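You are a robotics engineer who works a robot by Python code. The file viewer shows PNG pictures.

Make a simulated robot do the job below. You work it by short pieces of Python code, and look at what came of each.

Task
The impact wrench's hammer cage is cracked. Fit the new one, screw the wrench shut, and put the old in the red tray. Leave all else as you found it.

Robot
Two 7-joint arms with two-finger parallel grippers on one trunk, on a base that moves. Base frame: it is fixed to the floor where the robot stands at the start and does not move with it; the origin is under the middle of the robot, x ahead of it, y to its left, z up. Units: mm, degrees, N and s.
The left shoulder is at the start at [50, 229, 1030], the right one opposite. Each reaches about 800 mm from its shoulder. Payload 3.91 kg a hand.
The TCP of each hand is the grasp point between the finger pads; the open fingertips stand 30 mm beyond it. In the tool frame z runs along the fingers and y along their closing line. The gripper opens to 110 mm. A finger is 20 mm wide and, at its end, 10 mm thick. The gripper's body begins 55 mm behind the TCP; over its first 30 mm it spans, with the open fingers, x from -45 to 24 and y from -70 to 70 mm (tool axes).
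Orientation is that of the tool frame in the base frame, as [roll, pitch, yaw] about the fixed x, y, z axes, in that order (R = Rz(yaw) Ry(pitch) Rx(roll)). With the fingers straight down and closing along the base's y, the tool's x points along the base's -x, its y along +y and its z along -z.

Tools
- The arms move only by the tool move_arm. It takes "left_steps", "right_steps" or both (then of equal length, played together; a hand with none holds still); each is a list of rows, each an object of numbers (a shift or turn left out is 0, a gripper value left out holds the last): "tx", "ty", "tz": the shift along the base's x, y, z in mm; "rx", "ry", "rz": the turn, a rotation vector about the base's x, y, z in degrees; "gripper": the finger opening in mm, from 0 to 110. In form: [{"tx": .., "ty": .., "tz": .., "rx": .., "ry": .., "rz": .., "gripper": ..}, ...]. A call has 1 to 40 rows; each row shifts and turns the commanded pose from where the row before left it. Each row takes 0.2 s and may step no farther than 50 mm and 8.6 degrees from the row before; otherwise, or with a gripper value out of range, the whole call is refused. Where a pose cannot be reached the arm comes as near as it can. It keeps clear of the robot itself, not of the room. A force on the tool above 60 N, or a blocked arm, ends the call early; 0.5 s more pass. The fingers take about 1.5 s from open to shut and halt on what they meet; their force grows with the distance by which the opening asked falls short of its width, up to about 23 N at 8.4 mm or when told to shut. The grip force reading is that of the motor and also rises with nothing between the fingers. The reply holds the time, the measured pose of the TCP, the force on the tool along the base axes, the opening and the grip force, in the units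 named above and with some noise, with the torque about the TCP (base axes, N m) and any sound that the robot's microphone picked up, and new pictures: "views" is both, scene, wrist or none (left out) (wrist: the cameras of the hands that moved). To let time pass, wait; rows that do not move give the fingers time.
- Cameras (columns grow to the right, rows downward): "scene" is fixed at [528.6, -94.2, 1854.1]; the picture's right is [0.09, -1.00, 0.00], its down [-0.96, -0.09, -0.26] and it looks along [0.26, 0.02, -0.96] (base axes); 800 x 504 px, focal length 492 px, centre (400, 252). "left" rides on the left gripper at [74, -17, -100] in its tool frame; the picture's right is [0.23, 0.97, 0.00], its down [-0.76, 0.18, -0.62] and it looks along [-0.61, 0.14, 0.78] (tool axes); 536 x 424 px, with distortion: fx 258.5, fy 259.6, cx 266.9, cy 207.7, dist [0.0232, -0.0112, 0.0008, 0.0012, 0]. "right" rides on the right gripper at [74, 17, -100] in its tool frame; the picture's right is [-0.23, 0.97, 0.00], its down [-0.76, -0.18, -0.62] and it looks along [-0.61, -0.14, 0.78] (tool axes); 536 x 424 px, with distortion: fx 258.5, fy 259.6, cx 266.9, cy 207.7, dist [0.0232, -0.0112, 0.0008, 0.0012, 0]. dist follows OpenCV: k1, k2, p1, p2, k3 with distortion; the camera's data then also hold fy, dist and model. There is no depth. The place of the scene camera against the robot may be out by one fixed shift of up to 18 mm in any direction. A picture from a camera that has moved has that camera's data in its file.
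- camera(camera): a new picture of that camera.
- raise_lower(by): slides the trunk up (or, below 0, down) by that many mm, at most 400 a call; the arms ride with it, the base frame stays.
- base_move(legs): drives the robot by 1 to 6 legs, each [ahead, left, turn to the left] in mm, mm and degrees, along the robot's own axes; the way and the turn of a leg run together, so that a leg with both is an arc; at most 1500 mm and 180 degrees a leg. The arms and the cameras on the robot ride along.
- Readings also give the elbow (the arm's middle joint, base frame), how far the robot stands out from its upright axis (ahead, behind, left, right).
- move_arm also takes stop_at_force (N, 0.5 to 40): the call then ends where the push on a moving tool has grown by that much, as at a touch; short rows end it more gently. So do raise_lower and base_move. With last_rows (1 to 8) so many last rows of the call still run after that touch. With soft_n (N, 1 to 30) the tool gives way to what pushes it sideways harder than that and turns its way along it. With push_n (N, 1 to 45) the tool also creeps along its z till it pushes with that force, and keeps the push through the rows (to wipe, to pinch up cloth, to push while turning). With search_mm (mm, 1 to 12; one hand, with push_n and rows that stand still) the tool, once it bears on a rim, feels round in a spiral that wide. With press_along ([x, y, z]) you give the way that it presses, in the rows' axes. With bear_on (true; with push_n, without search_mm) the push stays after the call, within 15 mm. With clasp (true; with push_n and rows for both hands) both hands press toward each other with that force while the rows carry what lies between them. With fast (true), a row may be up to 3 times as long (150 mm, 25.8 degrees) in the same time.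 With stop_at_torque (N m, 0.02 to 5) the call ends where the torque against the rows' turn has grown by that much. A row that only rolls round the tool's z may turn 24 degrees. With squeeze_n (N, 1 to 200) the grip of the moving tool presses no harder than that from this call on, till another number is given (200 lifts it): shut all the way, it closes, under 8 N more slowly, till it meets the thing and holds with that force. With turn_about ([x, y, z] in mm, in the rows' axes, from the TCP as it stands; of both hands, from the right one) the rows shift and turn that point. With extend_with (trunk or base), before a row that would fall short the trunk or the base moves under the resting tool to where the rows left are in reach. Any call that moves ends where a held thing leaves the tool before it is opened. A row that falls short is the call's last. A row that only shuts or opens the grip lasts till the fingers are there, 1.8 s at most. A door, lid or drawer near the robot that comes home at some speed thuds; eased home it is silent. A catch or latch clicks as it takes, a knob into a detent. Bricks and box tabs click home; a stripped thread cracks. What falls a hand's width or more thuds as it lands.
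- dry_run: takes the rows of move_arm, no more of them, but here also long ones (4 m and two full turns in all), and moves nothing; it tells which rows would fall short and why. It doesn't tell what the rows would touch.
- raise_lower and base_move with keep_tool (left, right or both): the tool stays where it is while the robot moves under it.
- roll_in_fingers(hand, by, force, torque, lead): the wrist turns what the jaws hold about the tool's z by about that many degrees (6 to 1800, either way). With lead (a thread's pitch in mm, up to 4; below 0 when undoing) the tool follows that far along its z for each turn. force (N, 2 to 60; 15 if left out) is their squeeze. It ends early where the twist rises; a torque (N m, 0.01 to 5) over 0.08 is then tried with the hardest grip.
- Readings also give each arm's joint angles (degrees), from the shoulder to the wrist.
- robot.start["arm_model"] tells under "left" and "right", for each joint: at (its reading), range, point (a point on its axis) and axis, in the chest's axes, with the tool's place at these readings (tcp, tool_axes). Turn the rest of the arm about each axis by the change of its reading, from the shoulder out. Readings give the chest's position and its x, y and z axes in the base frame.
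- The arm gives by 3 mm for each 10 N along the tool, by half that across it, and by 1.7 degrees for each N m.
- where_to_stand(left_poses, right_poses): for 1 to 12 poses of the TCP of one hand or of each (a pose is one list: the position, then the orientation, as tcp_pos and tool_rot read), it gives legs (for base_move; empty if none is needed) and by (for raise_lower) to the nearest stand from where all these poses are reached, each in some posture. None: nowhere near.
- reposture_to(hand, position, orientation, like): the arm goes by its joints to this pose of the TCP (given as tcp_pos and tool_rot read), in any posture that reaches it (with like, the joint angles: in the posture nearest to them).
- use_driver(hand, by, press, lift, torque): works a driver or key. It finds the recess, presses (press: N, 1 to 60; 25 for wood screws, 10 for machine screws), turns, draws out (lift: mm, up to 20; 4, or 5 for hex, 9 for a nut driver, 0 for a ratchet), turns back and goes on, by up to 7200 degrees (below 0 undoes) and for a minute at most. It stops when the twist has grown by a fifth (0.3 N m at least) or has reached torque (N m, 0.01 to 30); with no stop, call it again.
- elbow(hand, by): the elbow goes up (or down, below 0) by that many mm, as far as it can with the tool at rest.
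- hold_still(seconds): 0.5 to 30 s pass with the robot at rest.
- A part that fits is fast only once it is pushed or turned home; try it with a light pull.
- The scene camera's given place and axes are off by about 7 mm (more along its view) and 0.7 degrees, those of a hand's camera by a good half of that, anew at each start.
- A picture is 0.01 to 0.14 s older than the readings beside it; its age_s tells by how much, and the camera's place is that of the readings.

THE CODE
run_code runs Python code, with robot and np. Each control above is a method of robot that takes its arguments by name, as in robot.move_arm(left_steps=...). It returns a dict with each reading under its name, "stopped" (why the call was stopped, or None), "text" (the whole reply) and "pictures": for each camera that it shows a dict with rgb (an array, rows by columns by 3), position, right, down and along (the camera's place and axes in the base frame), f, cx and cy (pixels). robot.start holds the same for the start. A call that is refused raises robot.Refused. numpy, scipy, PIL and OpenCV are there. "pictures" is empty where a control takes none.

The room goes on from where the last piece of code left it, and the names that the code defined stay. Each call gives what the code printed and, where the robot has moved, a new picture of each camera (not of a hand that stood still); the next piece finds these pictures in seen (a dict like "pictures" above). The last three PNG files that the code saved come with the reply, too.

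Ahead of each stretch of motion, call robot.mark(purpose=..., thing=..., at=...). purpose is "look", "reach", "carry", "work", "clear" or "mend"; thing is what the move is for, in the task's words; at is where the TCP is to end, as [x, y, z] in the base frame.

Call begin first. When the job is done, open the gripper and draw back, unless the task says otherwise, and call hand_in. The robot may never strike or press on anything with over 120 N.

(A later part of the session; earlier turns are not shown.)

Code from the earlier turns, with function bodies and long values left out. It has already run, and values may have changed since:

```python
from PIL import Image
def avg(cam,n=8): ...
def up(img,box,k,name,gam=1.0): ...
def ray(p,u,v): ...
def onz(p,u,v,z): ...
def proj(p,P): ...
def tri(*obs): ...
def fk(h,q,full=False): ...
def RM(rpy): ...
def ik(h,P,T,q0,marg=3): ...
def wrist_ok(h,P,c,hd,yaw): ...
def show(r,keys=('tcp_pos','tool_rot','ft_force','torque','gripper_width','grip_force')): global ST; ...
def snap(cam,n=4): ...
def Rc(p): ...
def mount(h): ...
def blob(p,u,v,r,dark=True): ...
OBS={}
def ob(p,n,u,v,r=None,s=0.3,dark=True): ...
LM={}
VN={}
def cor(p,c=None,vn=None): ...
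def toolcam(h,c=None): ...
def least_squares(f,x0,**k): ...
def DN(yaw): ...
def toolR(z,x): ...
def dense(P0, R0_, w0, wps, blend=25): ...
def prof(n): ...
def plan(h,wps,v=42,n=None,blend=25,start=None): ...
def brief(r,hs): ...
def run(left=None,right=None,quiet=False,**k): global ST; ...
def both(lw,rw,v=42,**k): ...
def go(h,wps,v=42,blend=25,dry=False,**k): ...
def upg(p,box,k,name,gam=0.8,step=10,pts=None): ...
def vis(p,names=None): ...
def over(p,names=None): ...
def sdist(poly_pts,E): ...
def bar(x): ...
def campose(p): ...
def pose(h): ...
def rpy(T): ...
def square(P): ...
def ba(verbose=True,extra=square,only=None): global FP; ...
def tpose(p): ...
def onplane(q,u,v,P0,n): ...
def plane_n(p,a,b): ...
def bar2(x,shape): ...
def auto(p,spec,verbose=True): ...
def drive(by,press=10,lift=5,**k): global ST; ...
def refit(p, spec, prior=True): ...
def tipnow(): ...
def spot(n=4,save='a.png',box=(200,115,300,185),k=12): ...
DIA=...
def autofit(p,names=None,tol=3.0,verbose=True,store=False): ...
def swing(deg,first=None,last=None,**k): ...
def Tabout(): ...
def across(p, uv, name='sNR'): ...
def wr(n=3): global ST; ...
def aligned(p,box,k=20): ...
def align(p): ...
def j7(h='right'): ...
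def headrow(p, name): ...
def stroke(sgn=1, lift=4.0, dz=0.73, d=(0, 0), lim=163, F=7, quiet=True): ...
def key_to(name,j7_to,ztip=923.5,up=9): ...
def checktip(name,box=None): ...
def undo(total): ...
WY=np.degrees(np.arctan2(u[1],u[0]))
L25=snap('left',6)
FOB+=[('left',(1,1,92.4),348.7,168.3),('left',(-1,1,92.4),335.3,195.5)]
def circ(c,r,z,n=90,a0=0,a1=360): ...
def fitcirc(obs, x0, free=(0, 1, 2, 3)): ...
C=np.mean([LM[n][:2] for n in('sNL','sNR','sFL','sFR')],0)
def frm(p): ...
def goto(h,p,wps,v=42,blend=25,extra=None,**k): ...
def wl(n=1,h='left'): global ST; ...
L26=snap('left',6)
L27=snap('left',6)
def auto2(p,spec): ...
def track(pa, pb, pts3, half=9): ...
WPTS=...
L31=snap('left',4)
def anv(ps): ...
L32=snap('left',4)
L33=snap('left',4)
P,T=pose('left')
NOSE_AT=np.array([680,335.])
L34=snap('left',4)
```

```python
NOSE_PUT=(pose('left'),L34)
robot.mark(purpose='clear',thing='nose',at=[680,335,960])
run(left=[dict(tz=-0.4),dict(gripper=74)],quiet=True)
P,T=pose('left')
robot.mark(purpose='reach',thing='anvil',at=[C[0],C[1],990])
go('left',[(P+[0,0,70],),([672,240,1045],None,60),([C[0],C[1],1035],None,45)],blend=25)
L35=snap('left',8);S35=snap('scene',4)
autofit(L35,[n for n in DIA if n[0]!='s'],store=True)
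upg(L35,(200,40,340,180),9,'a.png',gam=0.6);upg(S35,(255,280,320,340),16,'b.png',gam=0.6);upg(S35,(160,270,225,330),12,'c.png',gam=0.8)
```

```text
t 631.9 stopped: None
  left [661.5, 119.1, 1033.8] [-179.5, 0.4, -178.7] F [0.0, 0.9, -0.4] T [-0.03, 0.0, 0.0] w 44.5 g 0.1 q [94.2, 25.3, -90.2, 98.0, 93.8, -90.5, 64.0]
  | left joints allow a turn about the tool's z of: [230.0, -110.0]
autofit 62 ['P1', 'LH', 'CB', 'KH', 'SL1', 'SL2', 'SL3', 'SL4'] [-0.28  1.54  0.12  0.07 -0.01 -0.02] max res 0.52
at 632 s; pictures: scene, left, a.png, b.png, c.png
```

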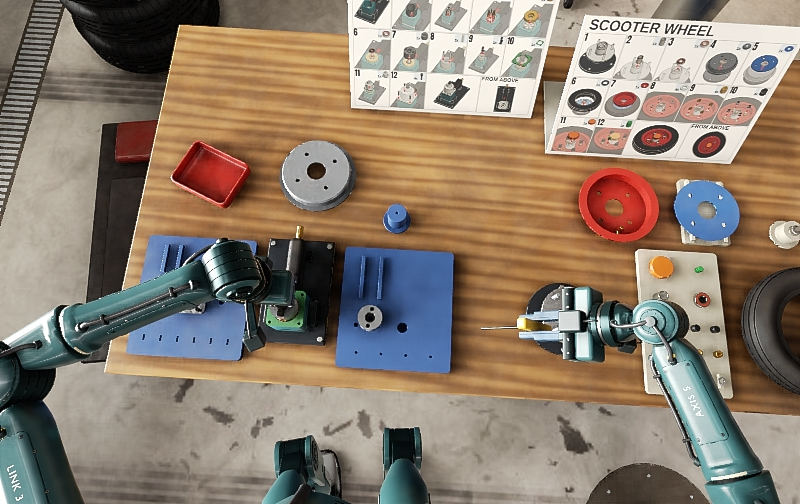

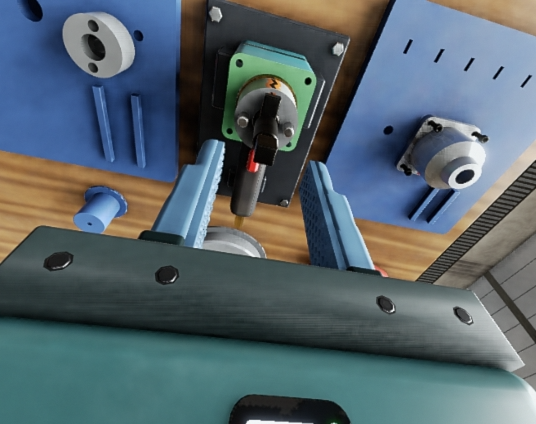

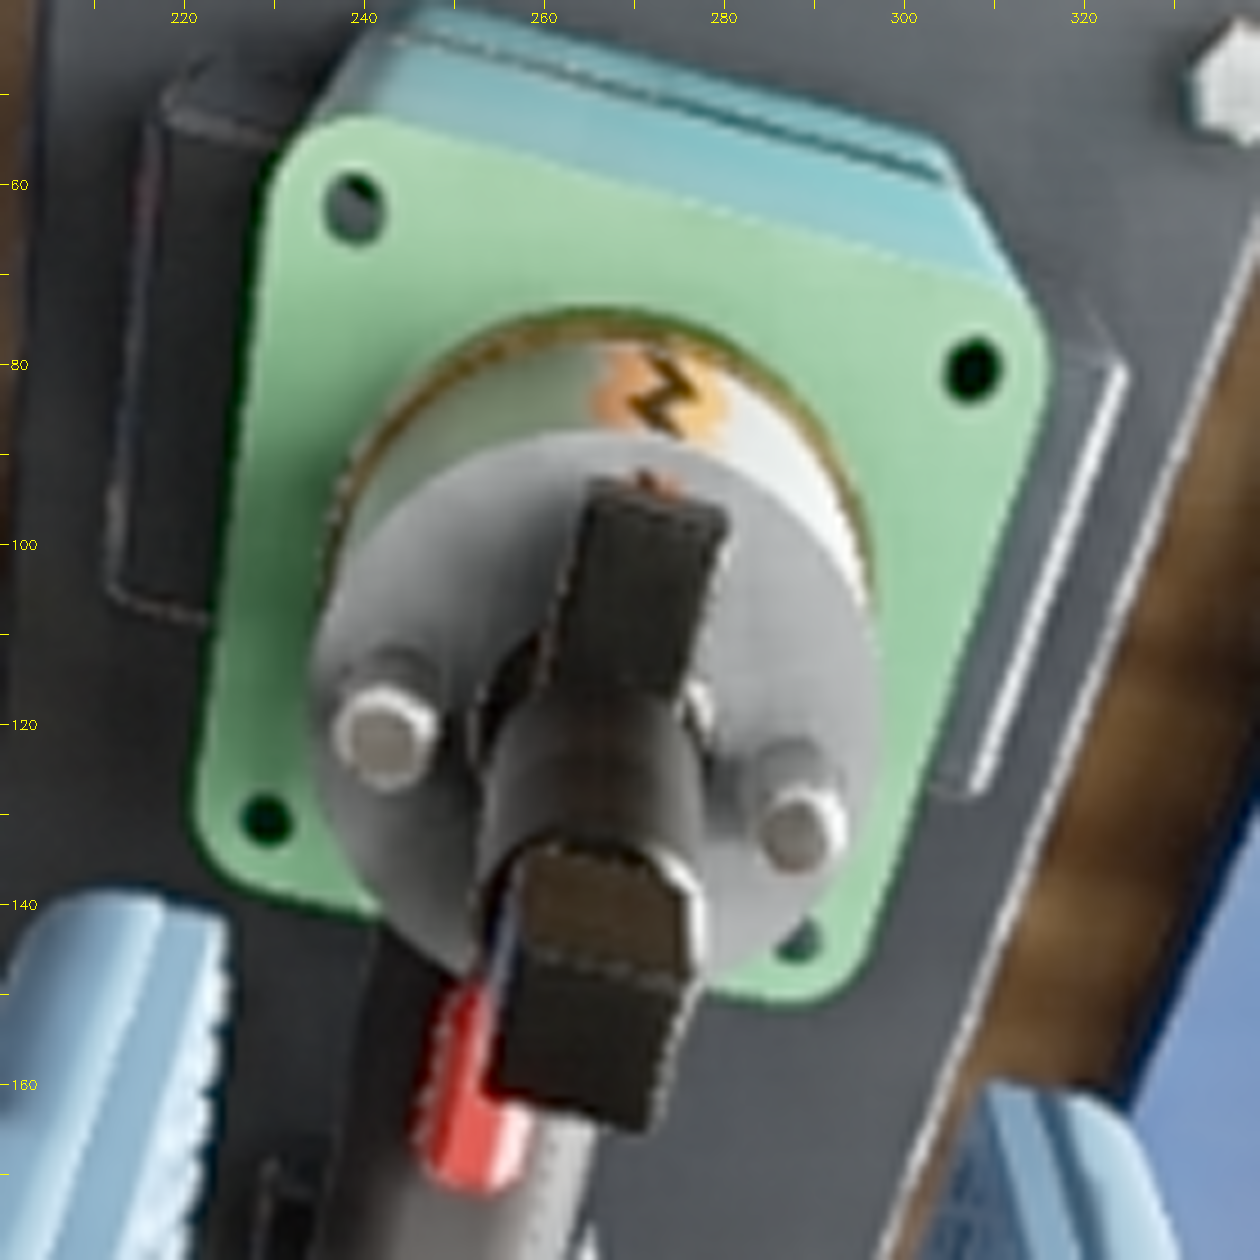

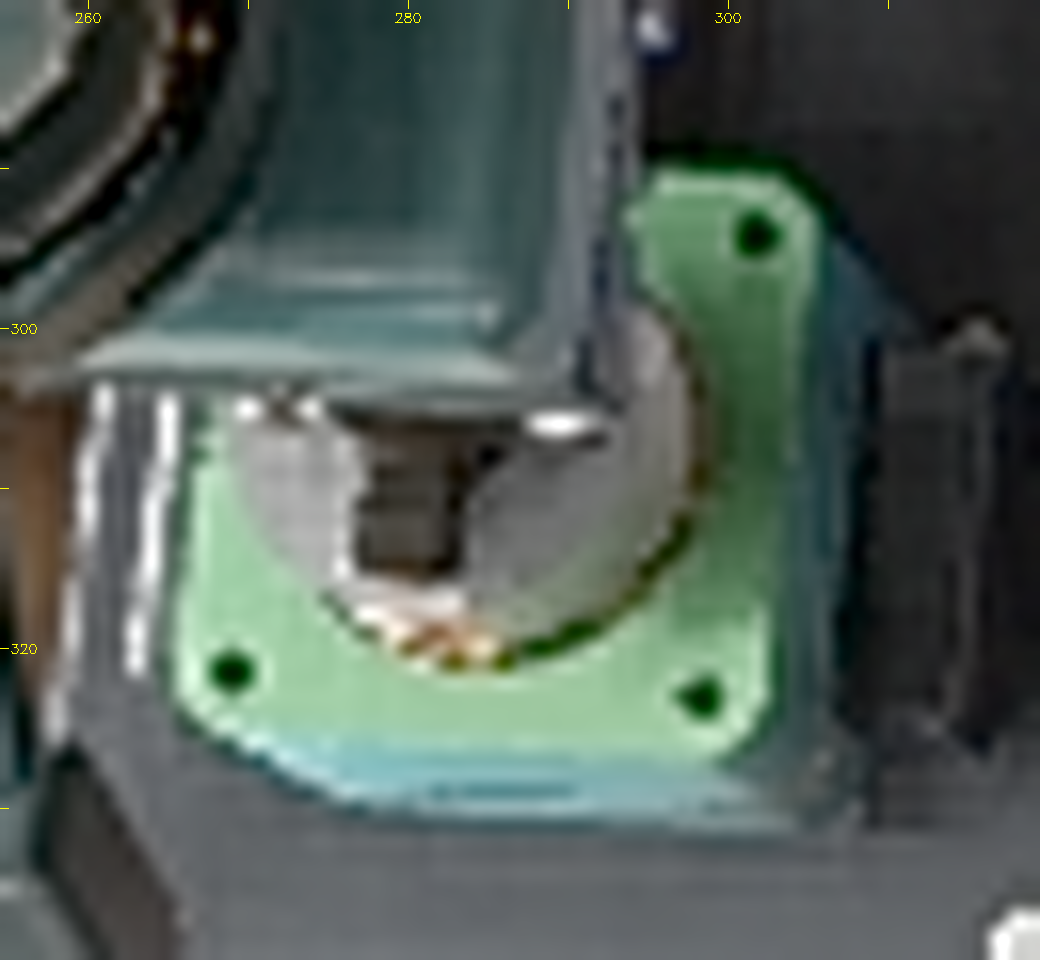

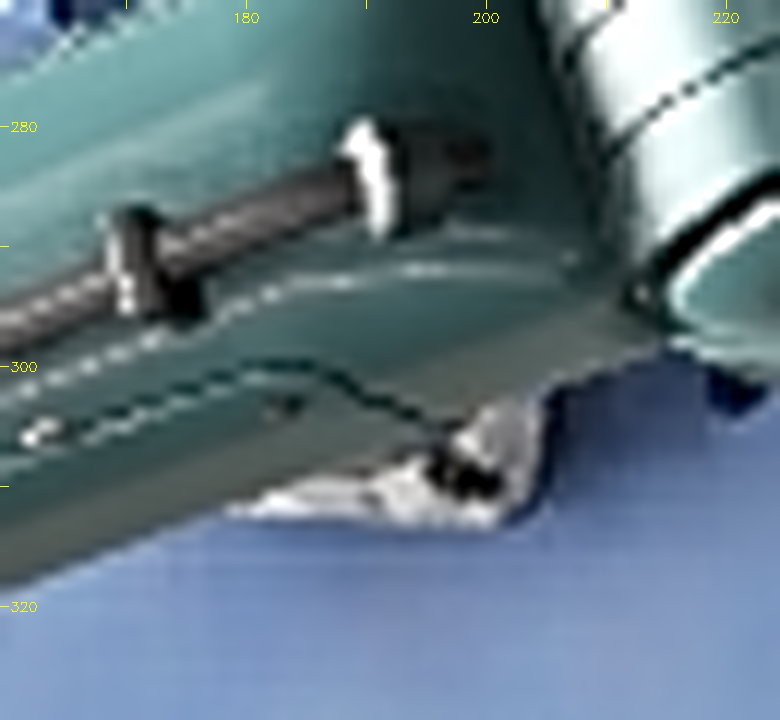

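```python
ob(L35,'gNR',239,62.7,None,.3);ob(L35,'gNL',307.5,80.7,5);ob(L35,'gFR',229.3,130.4,4.5)
ob(S35,'gNR',298.3,323,2.5,.4);ob(S35,'gNL',268.9,321.5,2.5,.4);ob(S35,'gFR',301.8,294.2,2.5,.4)
FOB+=[('left',(1,-1,44.5),224.5,141.3),('left',(1,1,44.5),308.7,159.3)]
def square(P):
    c=(P['sNL']+P['sNR']+P['sFL']+P['sFR'])/4
    u=(P['sFL']+P['sFR']-P['sNL']-P['sNR'])/4;u[2]=0;v=np.array([-u[1],u[0],0])
    o=[P['sFL']-(c+u+v),P['sFR']-(c+u-v),P['sNL']-(c-u+v),P['sNR']-(c-u-v)]
    o=list(np.array(o)/0.05)
    for k in('NR','NL','FR','FL'):
        if 'g'+k in P: o.append(np.r_[(P['g'+k]-P['s'+k])[:2]/0.3,(P['g'+k][2]-P['gNR'][2])/0.05])
    return np.concatenate(o)
ba(extra=square,only=['sNR','sFL','gNR','gNL','gFR','CA','CB','BIG','P1'])
C=np.mean([LM[n][:2] for n in('sNL','sNR','sFL','sFR')],0);print(C,tpose(L35)[0],rpy(tpose(L35)[1]))
q=cor(L35)
fitcirc([(L35,[(234.2,118),(240,102),(252,91),(265,87.2),(282,92),(293,103),(297.5,117),(296,130),(288,142.5),(243,141),(250,147.5)])],[*C,25,933],free=(2,3))
fitcirc([(L35,[(234.2,118),(240,102),(252,91),(265,87.2),(282,92),(293,103),(297.5,117),(296,130),(288,142.5),(243,141),(250,147.5)])],[*C,24,933],free=(0,1,3))
print('gasket hole');fitcirc([(L35,[(235,104),(239,89),(250,78.5),(265,74.3),(281,77.5),(292,88),(296.5,102)])],[*C,26,LM['gNR'][2]],free=(0,1,2))
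for z in(938,941,944,947): print(z,onz(q,242.5,122.3,z),onz(q,288,132.5,z))
for z in(936,940,944): print(z,onz(q,265.5,94.5,z),onz(q,280,97.5,z))
for uv in((256.7,145.3),(275.5,149.5),(271.8,165.2),(253.8,161.5)): print(onz(q,*uv,990))
upg(L35,(50,0,150,90),12,'a.png',gam=0.6)
```

```text
cost 94.3 n 669 FP [ 9.95 29.46  0.89]
left [ 1.92  0.53  3.51 -0.34  0.03  0.19] [0.22 0.41 0.52 0.08 0.07 0.06]
right [ 1.17  0.8  -0.99  0.22  0.09 -0.06] [0.19 0.41 0.51 0.07 0.05 0.06]
BIG [ 652.11 -104.76  835.32] [0.34 0.37 0.61]
CA [646.88 -36.42 863.76] [0.24 0.28 0.62]
CB [680.78 -41.77 863.66] [0.24 0.26 0.58]
P1 [650.29 -10.54 835.81] [0.24 0.25 0.55]
gFR [691.    92.03 904.45] [0.33 0.27 0.98]
gNL [634.15 147.03 904.45] [0.28 0.29 0.98]
gNR [635.21  90.96 904.45] [0.27 0.26 0.98]
sFL [690.08 148.24 915.32] [0.24 0.23 0.58]
sNR [635.05  91.09 915.32] [0.22 0.21 0.58]
view 53 left rms 0.61 [-0.03  0.02  0.18 -0.03 -0.02 -0.  ] [('CB', array([-0.33,  1.93]))]
view 62 left rms 0.15 [-0.34  1.74 -0.12  0.06  0.   -0.02] []
view 63 scene rms 0.13 None []
fing 0.85 0.68
[662.6 119.7] [ 662.6  119.2 1033.8] [-179.6    0.4 -178.7]
circle [662.56, 119.66, 24.15, 938.23] res 0.6
circle [662.09, 119.6, 24.0, 939.46] res 0.6
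gasket hole
circle [663.57, 119.58, 26.75, 904.45] res 0.45
938 [667.3 102.4 938. ] [666.4 138.4 938. ]
941 [666.1 102.5 941. ] [665.2 137.9 941. ]
944 [664.9 102.5 944. ] [664.1 137.3 944. ]
947 [663.8 102.5 947. ] [662.9 136.8 947. ]
936 [644.1 114.7 936. ] [643.5 125.4 936. ]
940 [643.  114.4 940. ] [642.4 124.9 940. ]
944 [641.9 114.2 944. ] [641.4 124.5 944. ]
[658.1 113.4 990. ]
[658.  124.9 990. ]
[668.8 125.5 990. ]
[669.1 114.1 990. ]
at 632 s; pictures: a.png
```

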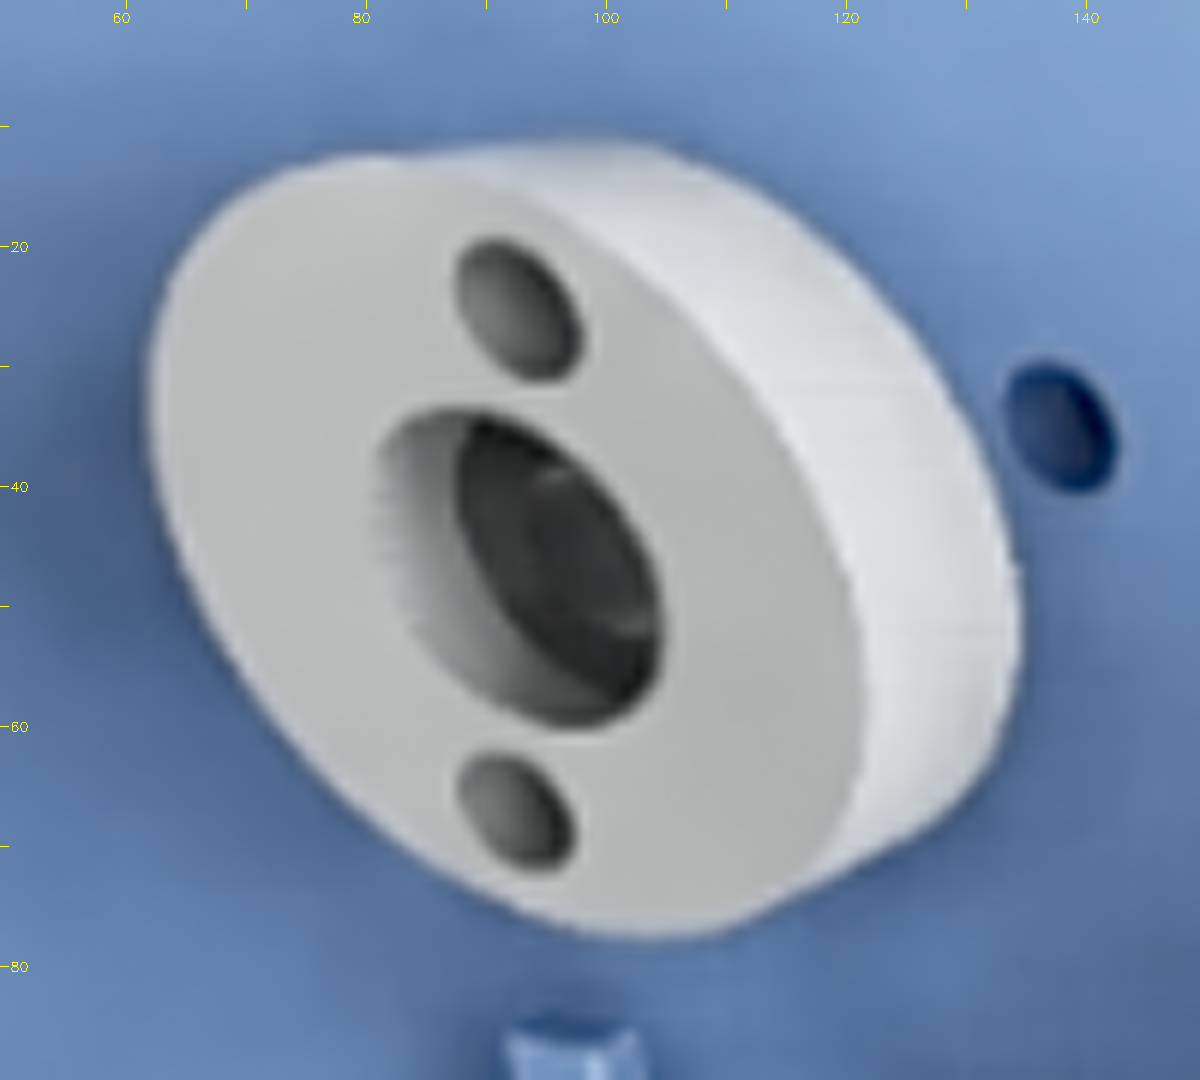

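```python
q=cor(L26);print([onz(q,*uv,846) for uv in((95,125),(44,116),(108,207),(70,200))])
robot.mark(purpose='reach',thing='cracked hammer cage',at=[C[0],C[1],947])
goto('left',L35,[([C[0],C[1],1005],DN(180+WY),64),([C[0],C[1],947],)],v=26,blend=10,extra=[dict(gripper=0),dict(),dict()])
L36=snap('left',6)
WP2=[LM[n] for n in('LH','SL1','SL2','P1','B1','B2','CB','CA')]+WPTS[8:]
track(L26,L36,WP2);upg(L36,(180,60,350,260),6,'a.png',gam=0.6)
```

```text
[array([702.4, -11.4, 846. ]), array([704.7, -49. , 846. ]), array([790. , -12.3, 846. ]), array([789.8, -47.4, 846. ])]
t 634.6 stopped: None
  left [661.3, 119.4, 946.9] [179.8, -0.1, -178.8] F [0.0, -0.1, -0.1] T [-0.05, -0.01, -0.04] w 48.7 g 22.6 q [85.4, 24.4, -95.4, 96.5, 85.0, -83.5, 63.8]
  | left_mean force: [0.06, -0.16, 0.29]
  | right_mean force: [-0.21, -0.08, -0.55]
  | left joints allow a turn about the tool's z of: [230.0, -110.0]
track 64 13 res [0.14 0.06 0.12 0.15 0.06 0.07 0.17 0.06 0.17 0.13 0.27 0.11 0.04] pose [662.01 119.7  947.15] [ 179.83    0.04 -178.78]
at 635 s; pictures: scene, left, a.png
```

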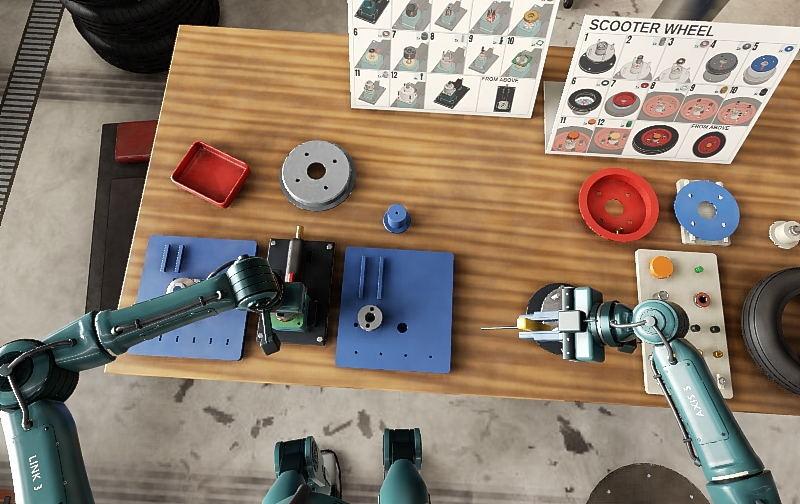

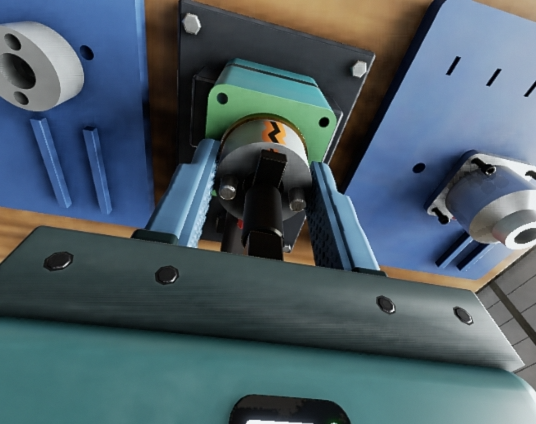

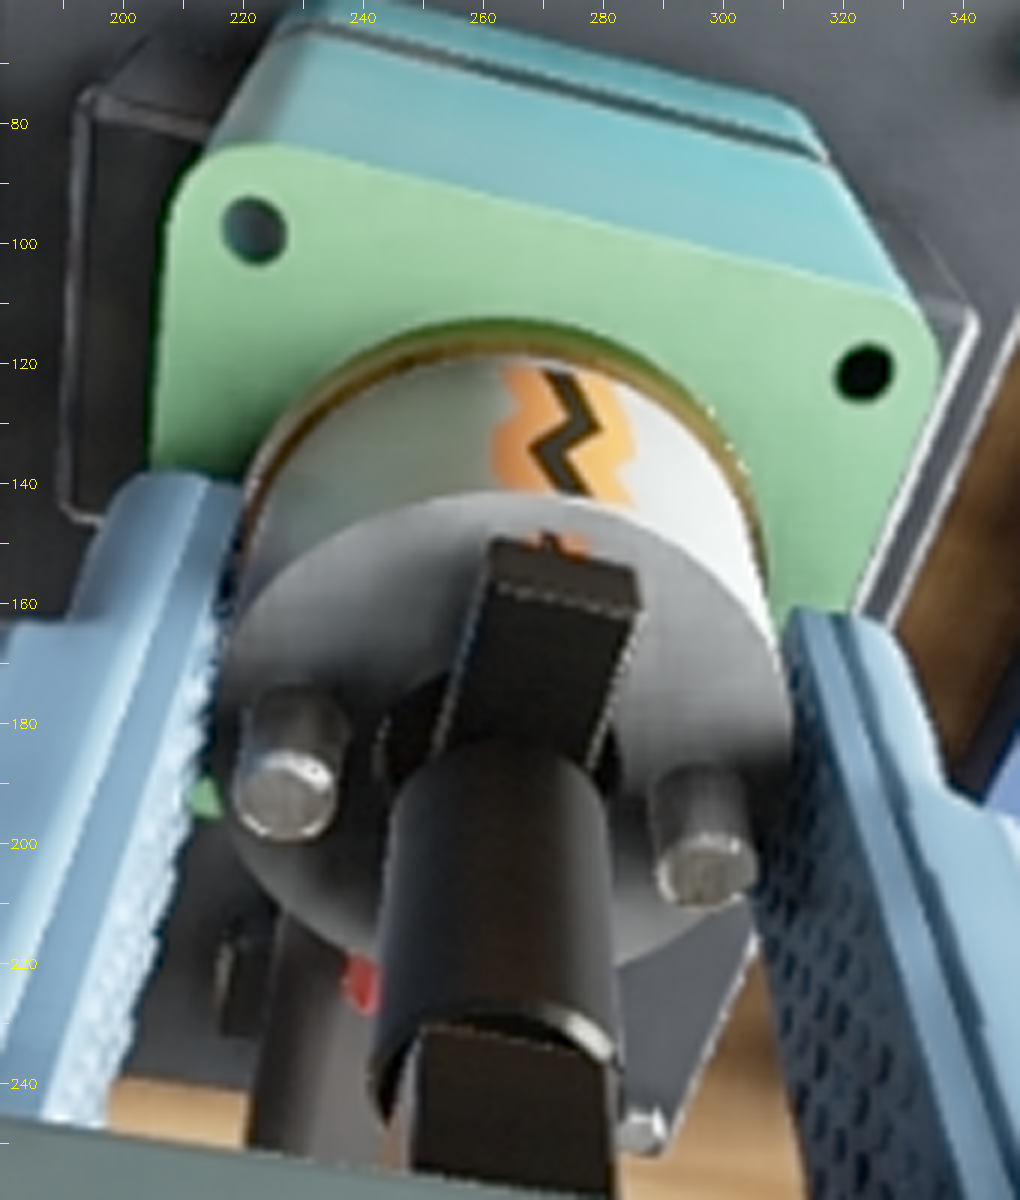

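```python
CAGE_GRIP=tpose(L36)
robot.mark(purpose='carry',thing='cracked hammer cage with pins and anvil, to the left mat',at=[755,255,873])
run(left=[dict(tz=2,ty=-0.15)]*4+[dict(tz=2),dict(),dict(),dict()],stop_at_force=14)
L37=snap('left',6);track(L26,L37,WP2);upg(L37,(180,60,350,260),6,'a.png',gam=0.6)
```

```text
t 636.4 stopped: None
  left [662.1, 119.2, 957.5] [179.7, -0.2, -178.8] F [-0.2, 0.0, -5.1] T [0.0, -0.04, -0.03] w 48.7 g 22.8 q [86.3, 24.5, -94.6, 96.8, 85.9, -84.6, 64.0]
  | left_mean force: [-0.07, -0.13, -4.9]
  | right_mean force: [-0.15, 0.09, -0.22]
  | left joints allow a turn about the tool's z of: [230.0, -110.0]
track 65 13 res [0.21 0.03 0.11 0.15 0.04 0.18 0.08 0.09 0.26 0.15 0.15 0.14 0.05] pose [662.18 119.24 957.69] [ 179.75   -0.06 -178.78]
at 636 s; pictures: scene, left, a.png
```

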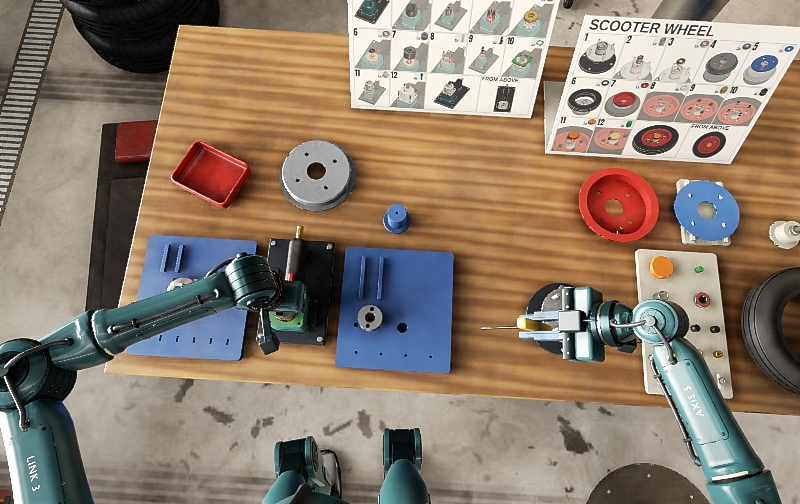

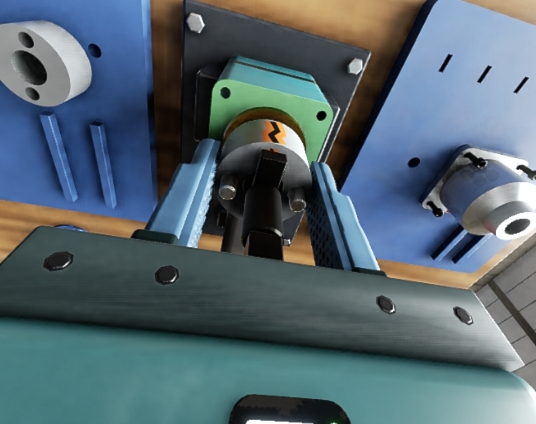

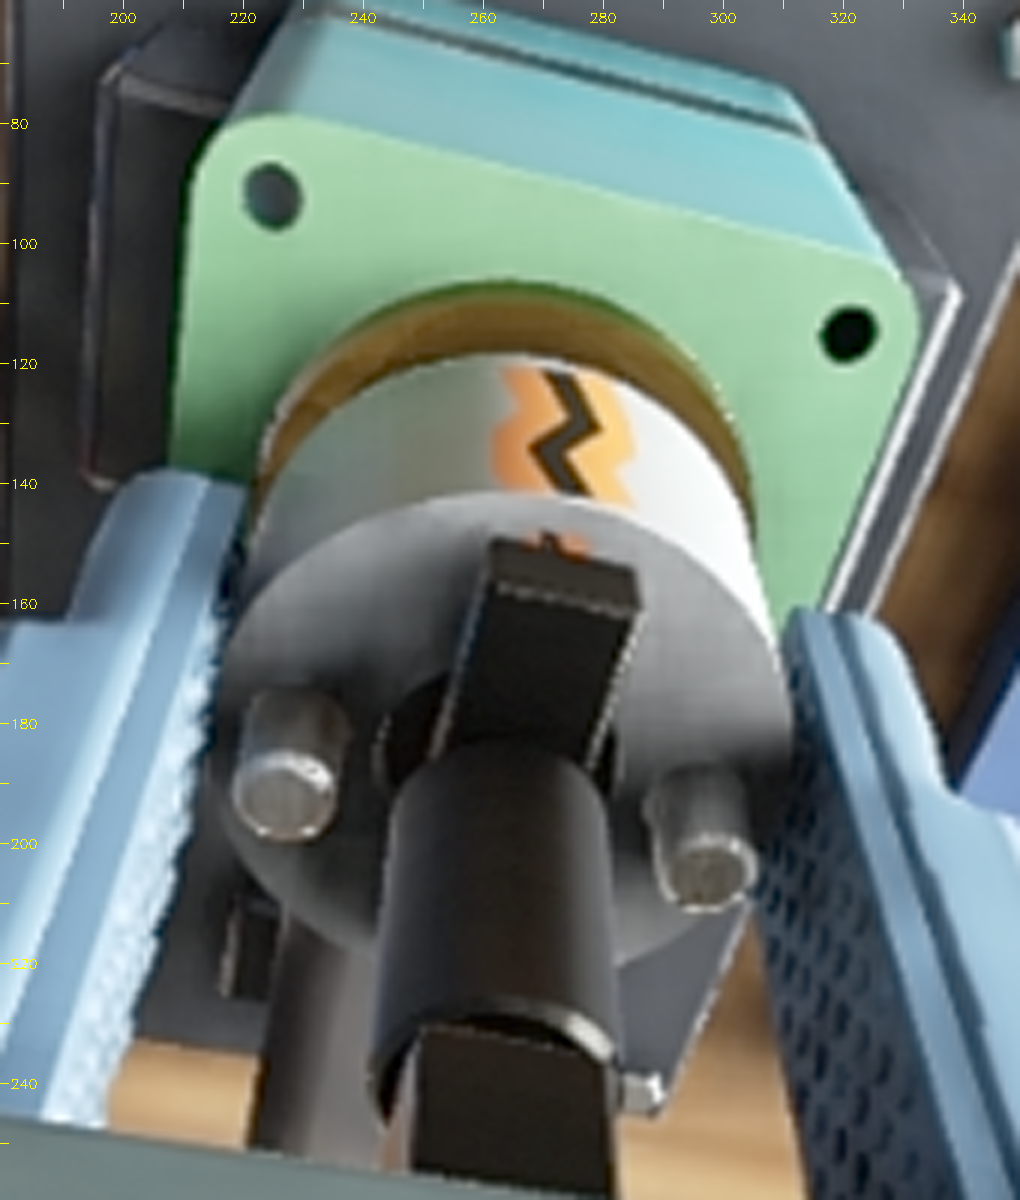

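```python
P,T=pose('left');OLD_AT=np.array([755,255.])
go('left',[(P+[0,0,42],),([*OLD_AT,945],DN(90+WY)),([*OLD_AT,880],)],v=34,blend=18)
run(left=[dict(tz=-2)]*7,stop_at_force=5)
L38=snap('left',4);upg(L38,(150,20,380,260),5,'a.png',gam=0.6)
```

```text
t 641.0 stopped: None
  left [755.1, 255.3, 880.3] [-179.9, 0.2, 90.9] F [-0.4, 0.3, -4.4] T [0.0, -0.01, 0.01] w 48.7 g 22.8 q [79.3, 27.7, -96.4, 67.4, 85.5, -75.9, -58.2]
  | left joints allow a turn about the tool's z of: [110.0, -230.0]
t 642.7 stopped: stopped in row 6 (left hand): the force on the tool changed by as much as was asked; the commanded pose now lies on the row's line, as far along as the tool got
  left [754.2, 256.0, 873.0] [180.0, 0.2, 90.9] F [-0.5, -0.2, -2.7] T [0.01, -0.02, -0.03] w 48.7 g 22.8 q [78.5, 27.4, -96.3, 66.9, 85.0, -75.2, -58.3]
  | left joints allow a turn about the tool's z of: [110.0, -230.0]
  | stopped in row 6 (left hand): the force on the tool changed by as much as was asked; the commanded pose now lies on the row's line, as far along as the tool got
at 643 s; pictures: scene, left, a.png
```

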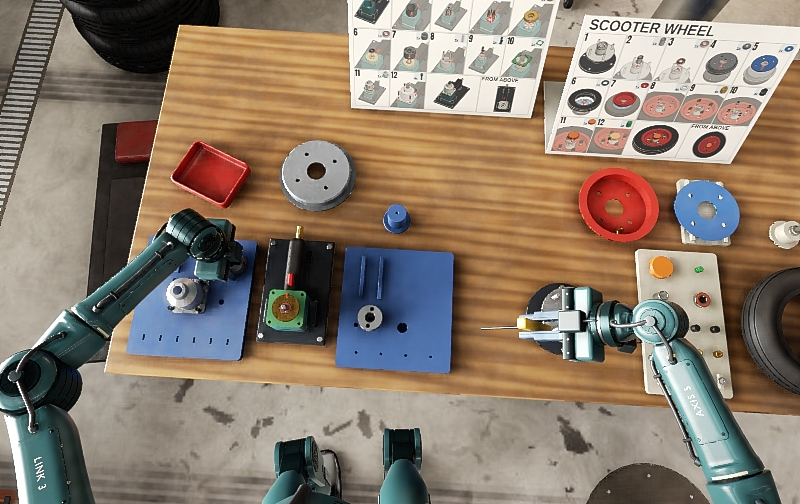

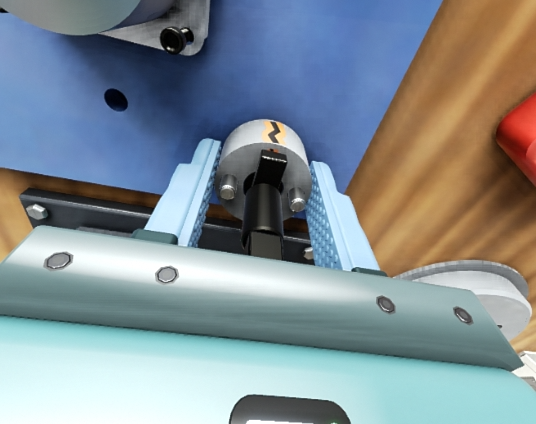

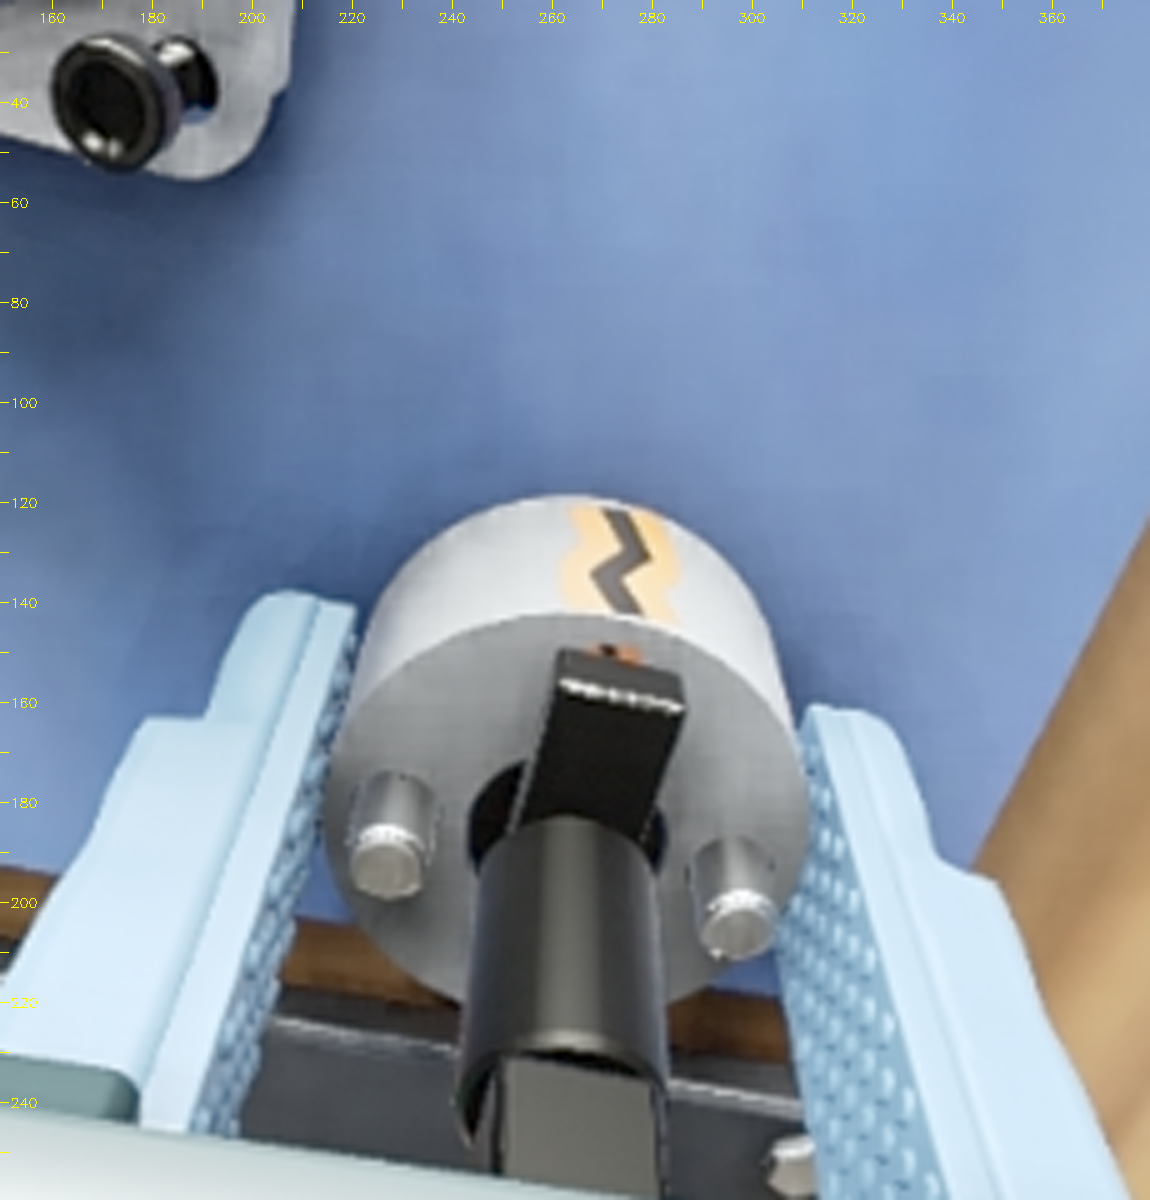

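```python
OLD_PUT=(pose('left'),L38)
robot.mark(purpose='clear',thing='cracked hammer cage',at=[755,255,965])
run(left=[dict(tz=-0.6),dict(gripper=64)],quiet=True)
P,T=pose('left')
robot.mark(purpose='reach',thing='new hammer cage',at=[664,-39,878])
go('left',[(P+[0,0,95],),([672,135,975],DN(86),66)],blend=25)
L39=snap('left',8);print(autofit(L39,['LH','P1','BIG','CA','CB','H1','H2']))
upg(L39,(190,60,340,220),8,'a.png',gam=0.6,pts=over(L39))
```

```text
t 645.6 stopped: None
  left [670.6, 134.8, 975.5] [-180.0, -0.2, 85.9] F [-0.7, 0.5, 0.1] T [-0.02, -0.04, -0.01] w 65.6 g 0.1 q [88.1, 26.4, -93.3, 96.2, 87.6, -86.3, -34.0]
  | left joints allow a turn about the tool's z of: [130.0, -200.0]
autofit 67 ['P1'] [-0.34 -0.03  0.04 -0.01  0.05 -0.05] max res 0.1
['P1']
at 646 s; pictures: scene, left, a.png
```

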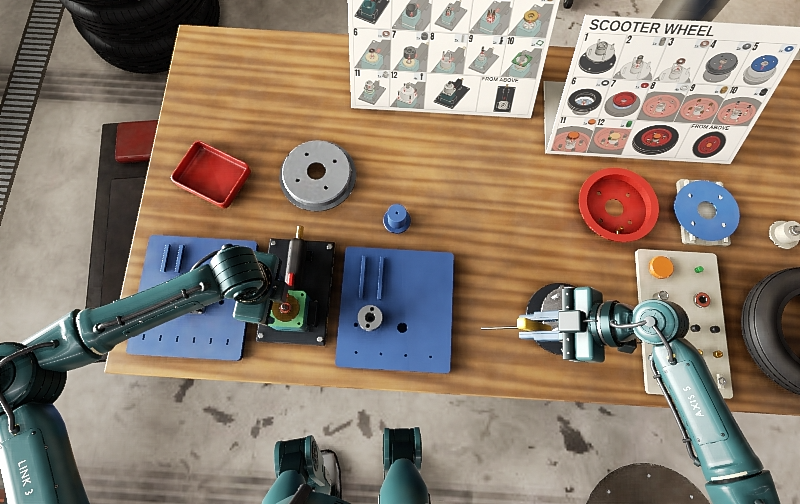

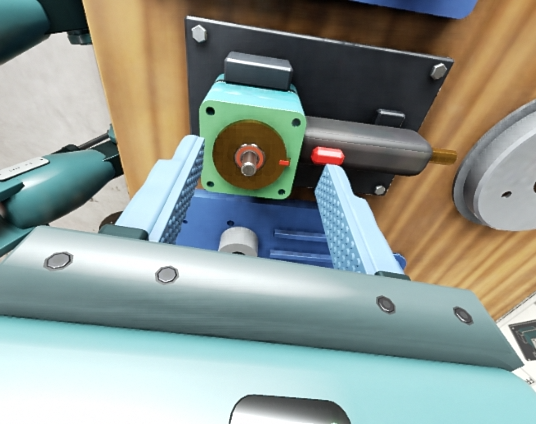

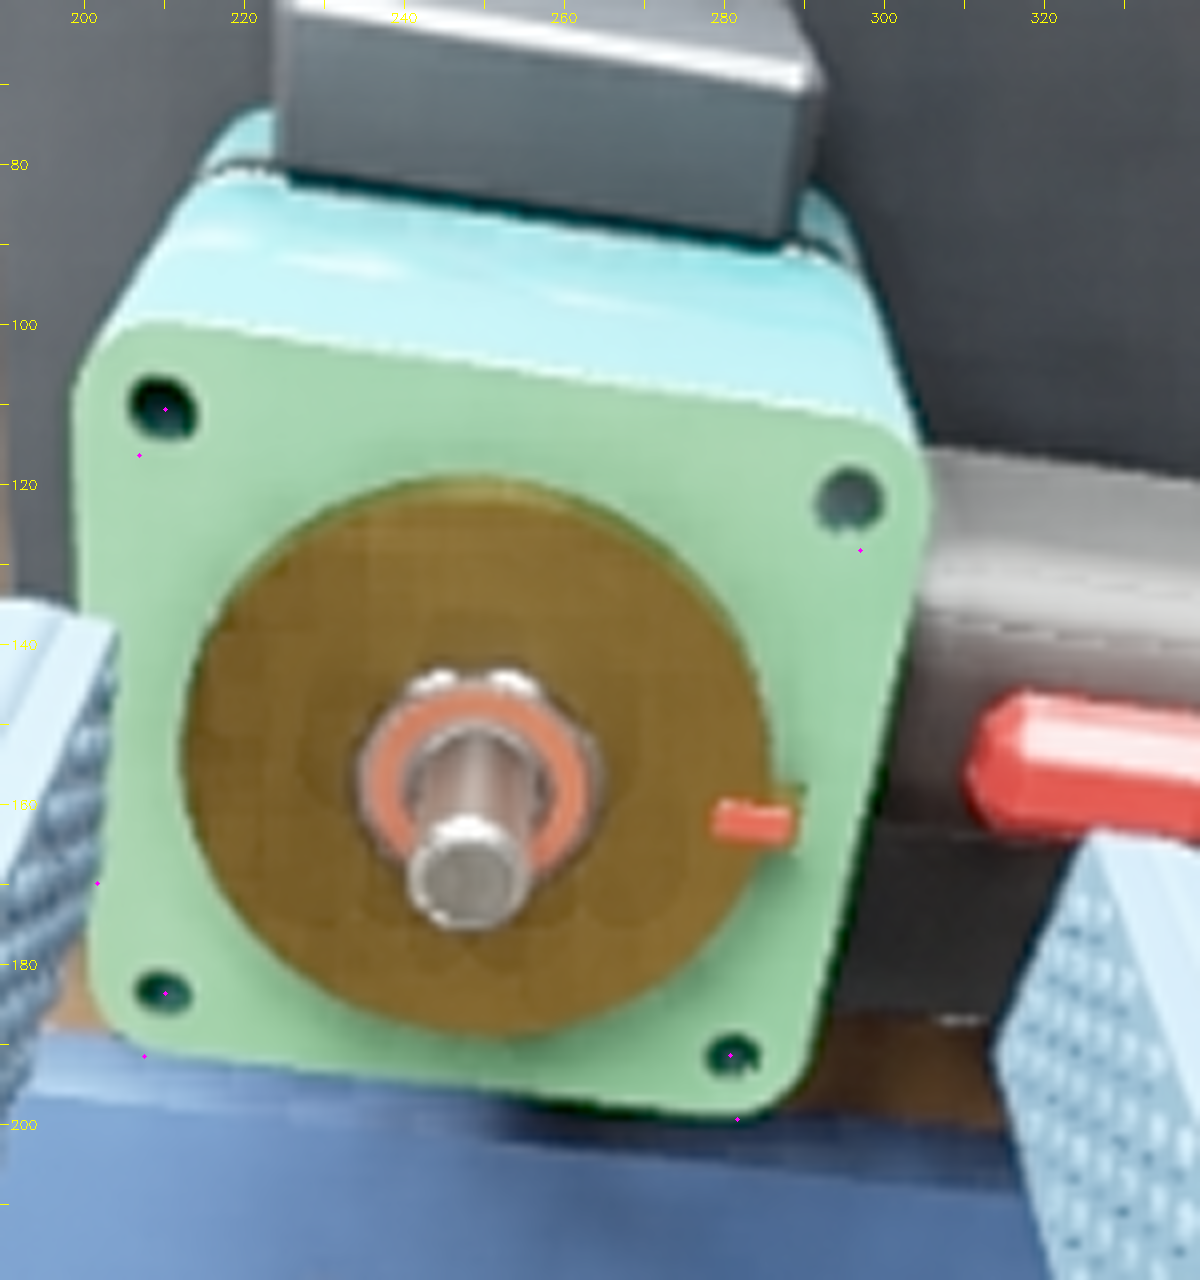

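```python
ob(L39,'gNL',209.8,110.3,6.5);ob(L39,'gFL',295.7,122,6.5);ob(L39,'gNR',210,183.3,5.5);ob(L39,'gFR',281,191.4,5.5);ob(L39,'P1',*vis(L39)['P1'],5)
ob(L36,'gNR',221.9,97.8,None,.3);ob(L36,'gNL',323.5,121.4,7.5)
for n in('LH','SL1','SL2','P1'): ob(L36,n,*vis(L36)[n],dict(LH=8,SL1=12,SL2=12,P1=9.5)[n])
ob(L38,'LH',*vis(L38)['LH'],15)
for k in [k for k in OBS if k[0] in (L26['id'],L27['id'])]: OBS.pop(k)
vn26=VN[L26['id']].copy()
ba(extra=square,only=['sNR','sFL','gNR','gNL','gFR','gFL','CA','CB','P1','LH'])
C=np.mean([LM[n][:2] for n in('sNL','sNR','sFL','sFR')],0);CG=np.mean([LM[n] for n in('gNL','gNR','gFL','gFR')],0);print(C,CG,tpose(L36)[0],tpose(L39)[0])
fitcirc([(L39,[(240.3,168),(248,161.5),(255.7,169),(248,175.7),(242.3,173.5),(253.7,174)])],[*C,5,927],free=(2,3))
fitcirc([(L39,[(240.3,168),(248,161.5),(255.7,169),(248,175.7),(242.3,173.5),(253.7,174)])],[*C,5,927],free=(0,2,3))
fitcirc([(L39,[(235.7,157),(249,145.3),(262.9,158),(239,149.5),(259.5,150),(238.5,165.5),(259,167)])],[*C,9,910],free=(0,2,3))
fitcirc([(L39,[(212,153),(222,132),(249,121),(277,135),(286,155),(275,180),(251,189.3),(224,178)])],[*C,25,906],free=(0,2,3))
upg(L39,(228,135,272,185),22,'a.png',gam=0.9)
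```

```text
cost 84.0 n 679 FP [ 9.96 29.49  0.91]
left [ 1.91  0.51  3.48 -0.34  0.02  0.2 ] [0.21 0.4  0.51 0.08 0.06 0.06]
right [ 1.19  0.8  -1.07  0.22  0.08 -0.05] [0.19 0.4  0.5  0.07 0.05 0.05]
CA [646.91 -36.44 863.78] [0.25 0.28 0.64]
CB [680.95 -41.67 863.94] [0.24 0.26 0.58]
LH [674.63 269.86 835.94] [0.29 0.29 0.53]
P1 [650.38 -10.5  835.82] [0.23 0.25 0.55]
gFL [690.34 148.24 904.73] [0.28 0.27 0.66]
gFR [691.14  92.08 904.73] [0.26 0.25 0.66]
gNL [634.23 147.09 904.73] [0.22 0.22 0.66]
gNR [635.26  91.04 904.73] [0.21 0.21 0.66]
sFL [690.23 148.27 915.37] [0.22 0.22 0.58]
sNR [635.15  91.13 915.36] [0.21 0.2  0.58]
view 62 left rms 0.15 [-0.26  1.86 -0.06  0.05 -0.02 -0.02] []
view 63 scene rms 0.12 None []
view 67 left rms 0.08 [-0.23 -0.23 -0.1  -0.01  0.05 -0.04] []
view 64 left rms 0.14 [-0.01 -0.29  0.86 -0.06  0.    0.03] []
view 66 left rms 0.02 [-0.19  0.15  0.03  0.01  0.02 -0.01] []
fing 0.81 0.69
[662.7 119.7] [662.7 119.6 904.7] [662.3 119.8 946.8] [670.9 134.8 974.8]
circle [662.69, 119.69, 5.25, 924.0] res 0.36
circle [662.78, 119.69, 5.25, 923.99] res 0.25
circle [662.94, 119.69, 9.67, 909.36] res 0.2
circle [662.93, 119.69, 25.92, 909.16] res 0.69
at 646 s; pictures: a.png
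```

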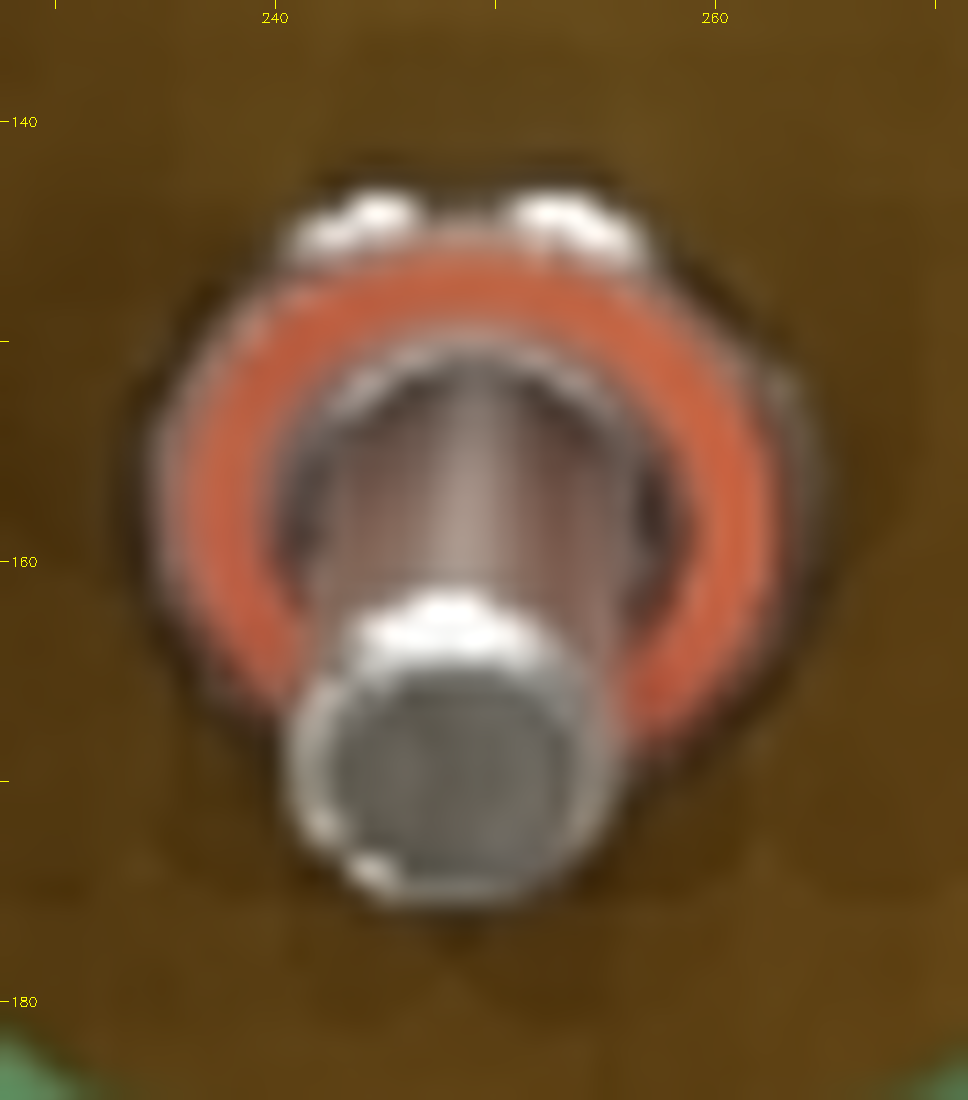

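```python
NC=(LM['CA']+LM['CB'])/2;d=LM['CB']-LM['CA'];NY=np.degrees(np.arctan2(d[1],d[0]));print(NC,NY,np.linalg.norm(d))
goto('left',L39,[([668,20,975],DN(90+NY),60),([NC[0],NC[1],925],)],blend=25)
L40=snap('left',8);autofit(L40,['P1','BIG','CA','CB','H1','H2','H3','H4'],store=True,tol=4)
print(tpose(L40)[0],rpy(tpose(L40)[1]))
upg(L40,(130,30,400,230),5,'a.png',gam=0.7,pts=over(L40))
```

```text
[663.9 -39.1 863.9] -8.739691982382523 34.43750178038813
t 647.4 stopped: None
  left [664.0, -39.8, 924.9] [-179.9, 0.0, 81.5] F [0.9, 0.3, 0.0] T [0.04, 0.01, -0.03] w 60.4 g 0.1 q [82.9, -2.6, -96.5, 77.5, 84.5, -82.5, -27.5]
  | left joints allow a turn about the tool's z of: [140.0, -200.0]
autofit 68 ['P1', 'CA', 'CB', 'H1', 'H2'] [ 1.32  0.7   0.2   0.07 -0.05 -0.03] max res 0.31
[664.7 -39.7 925.1] [180.    0.1  81.5]
at 647 s; pictures: scene, left, a.png
```

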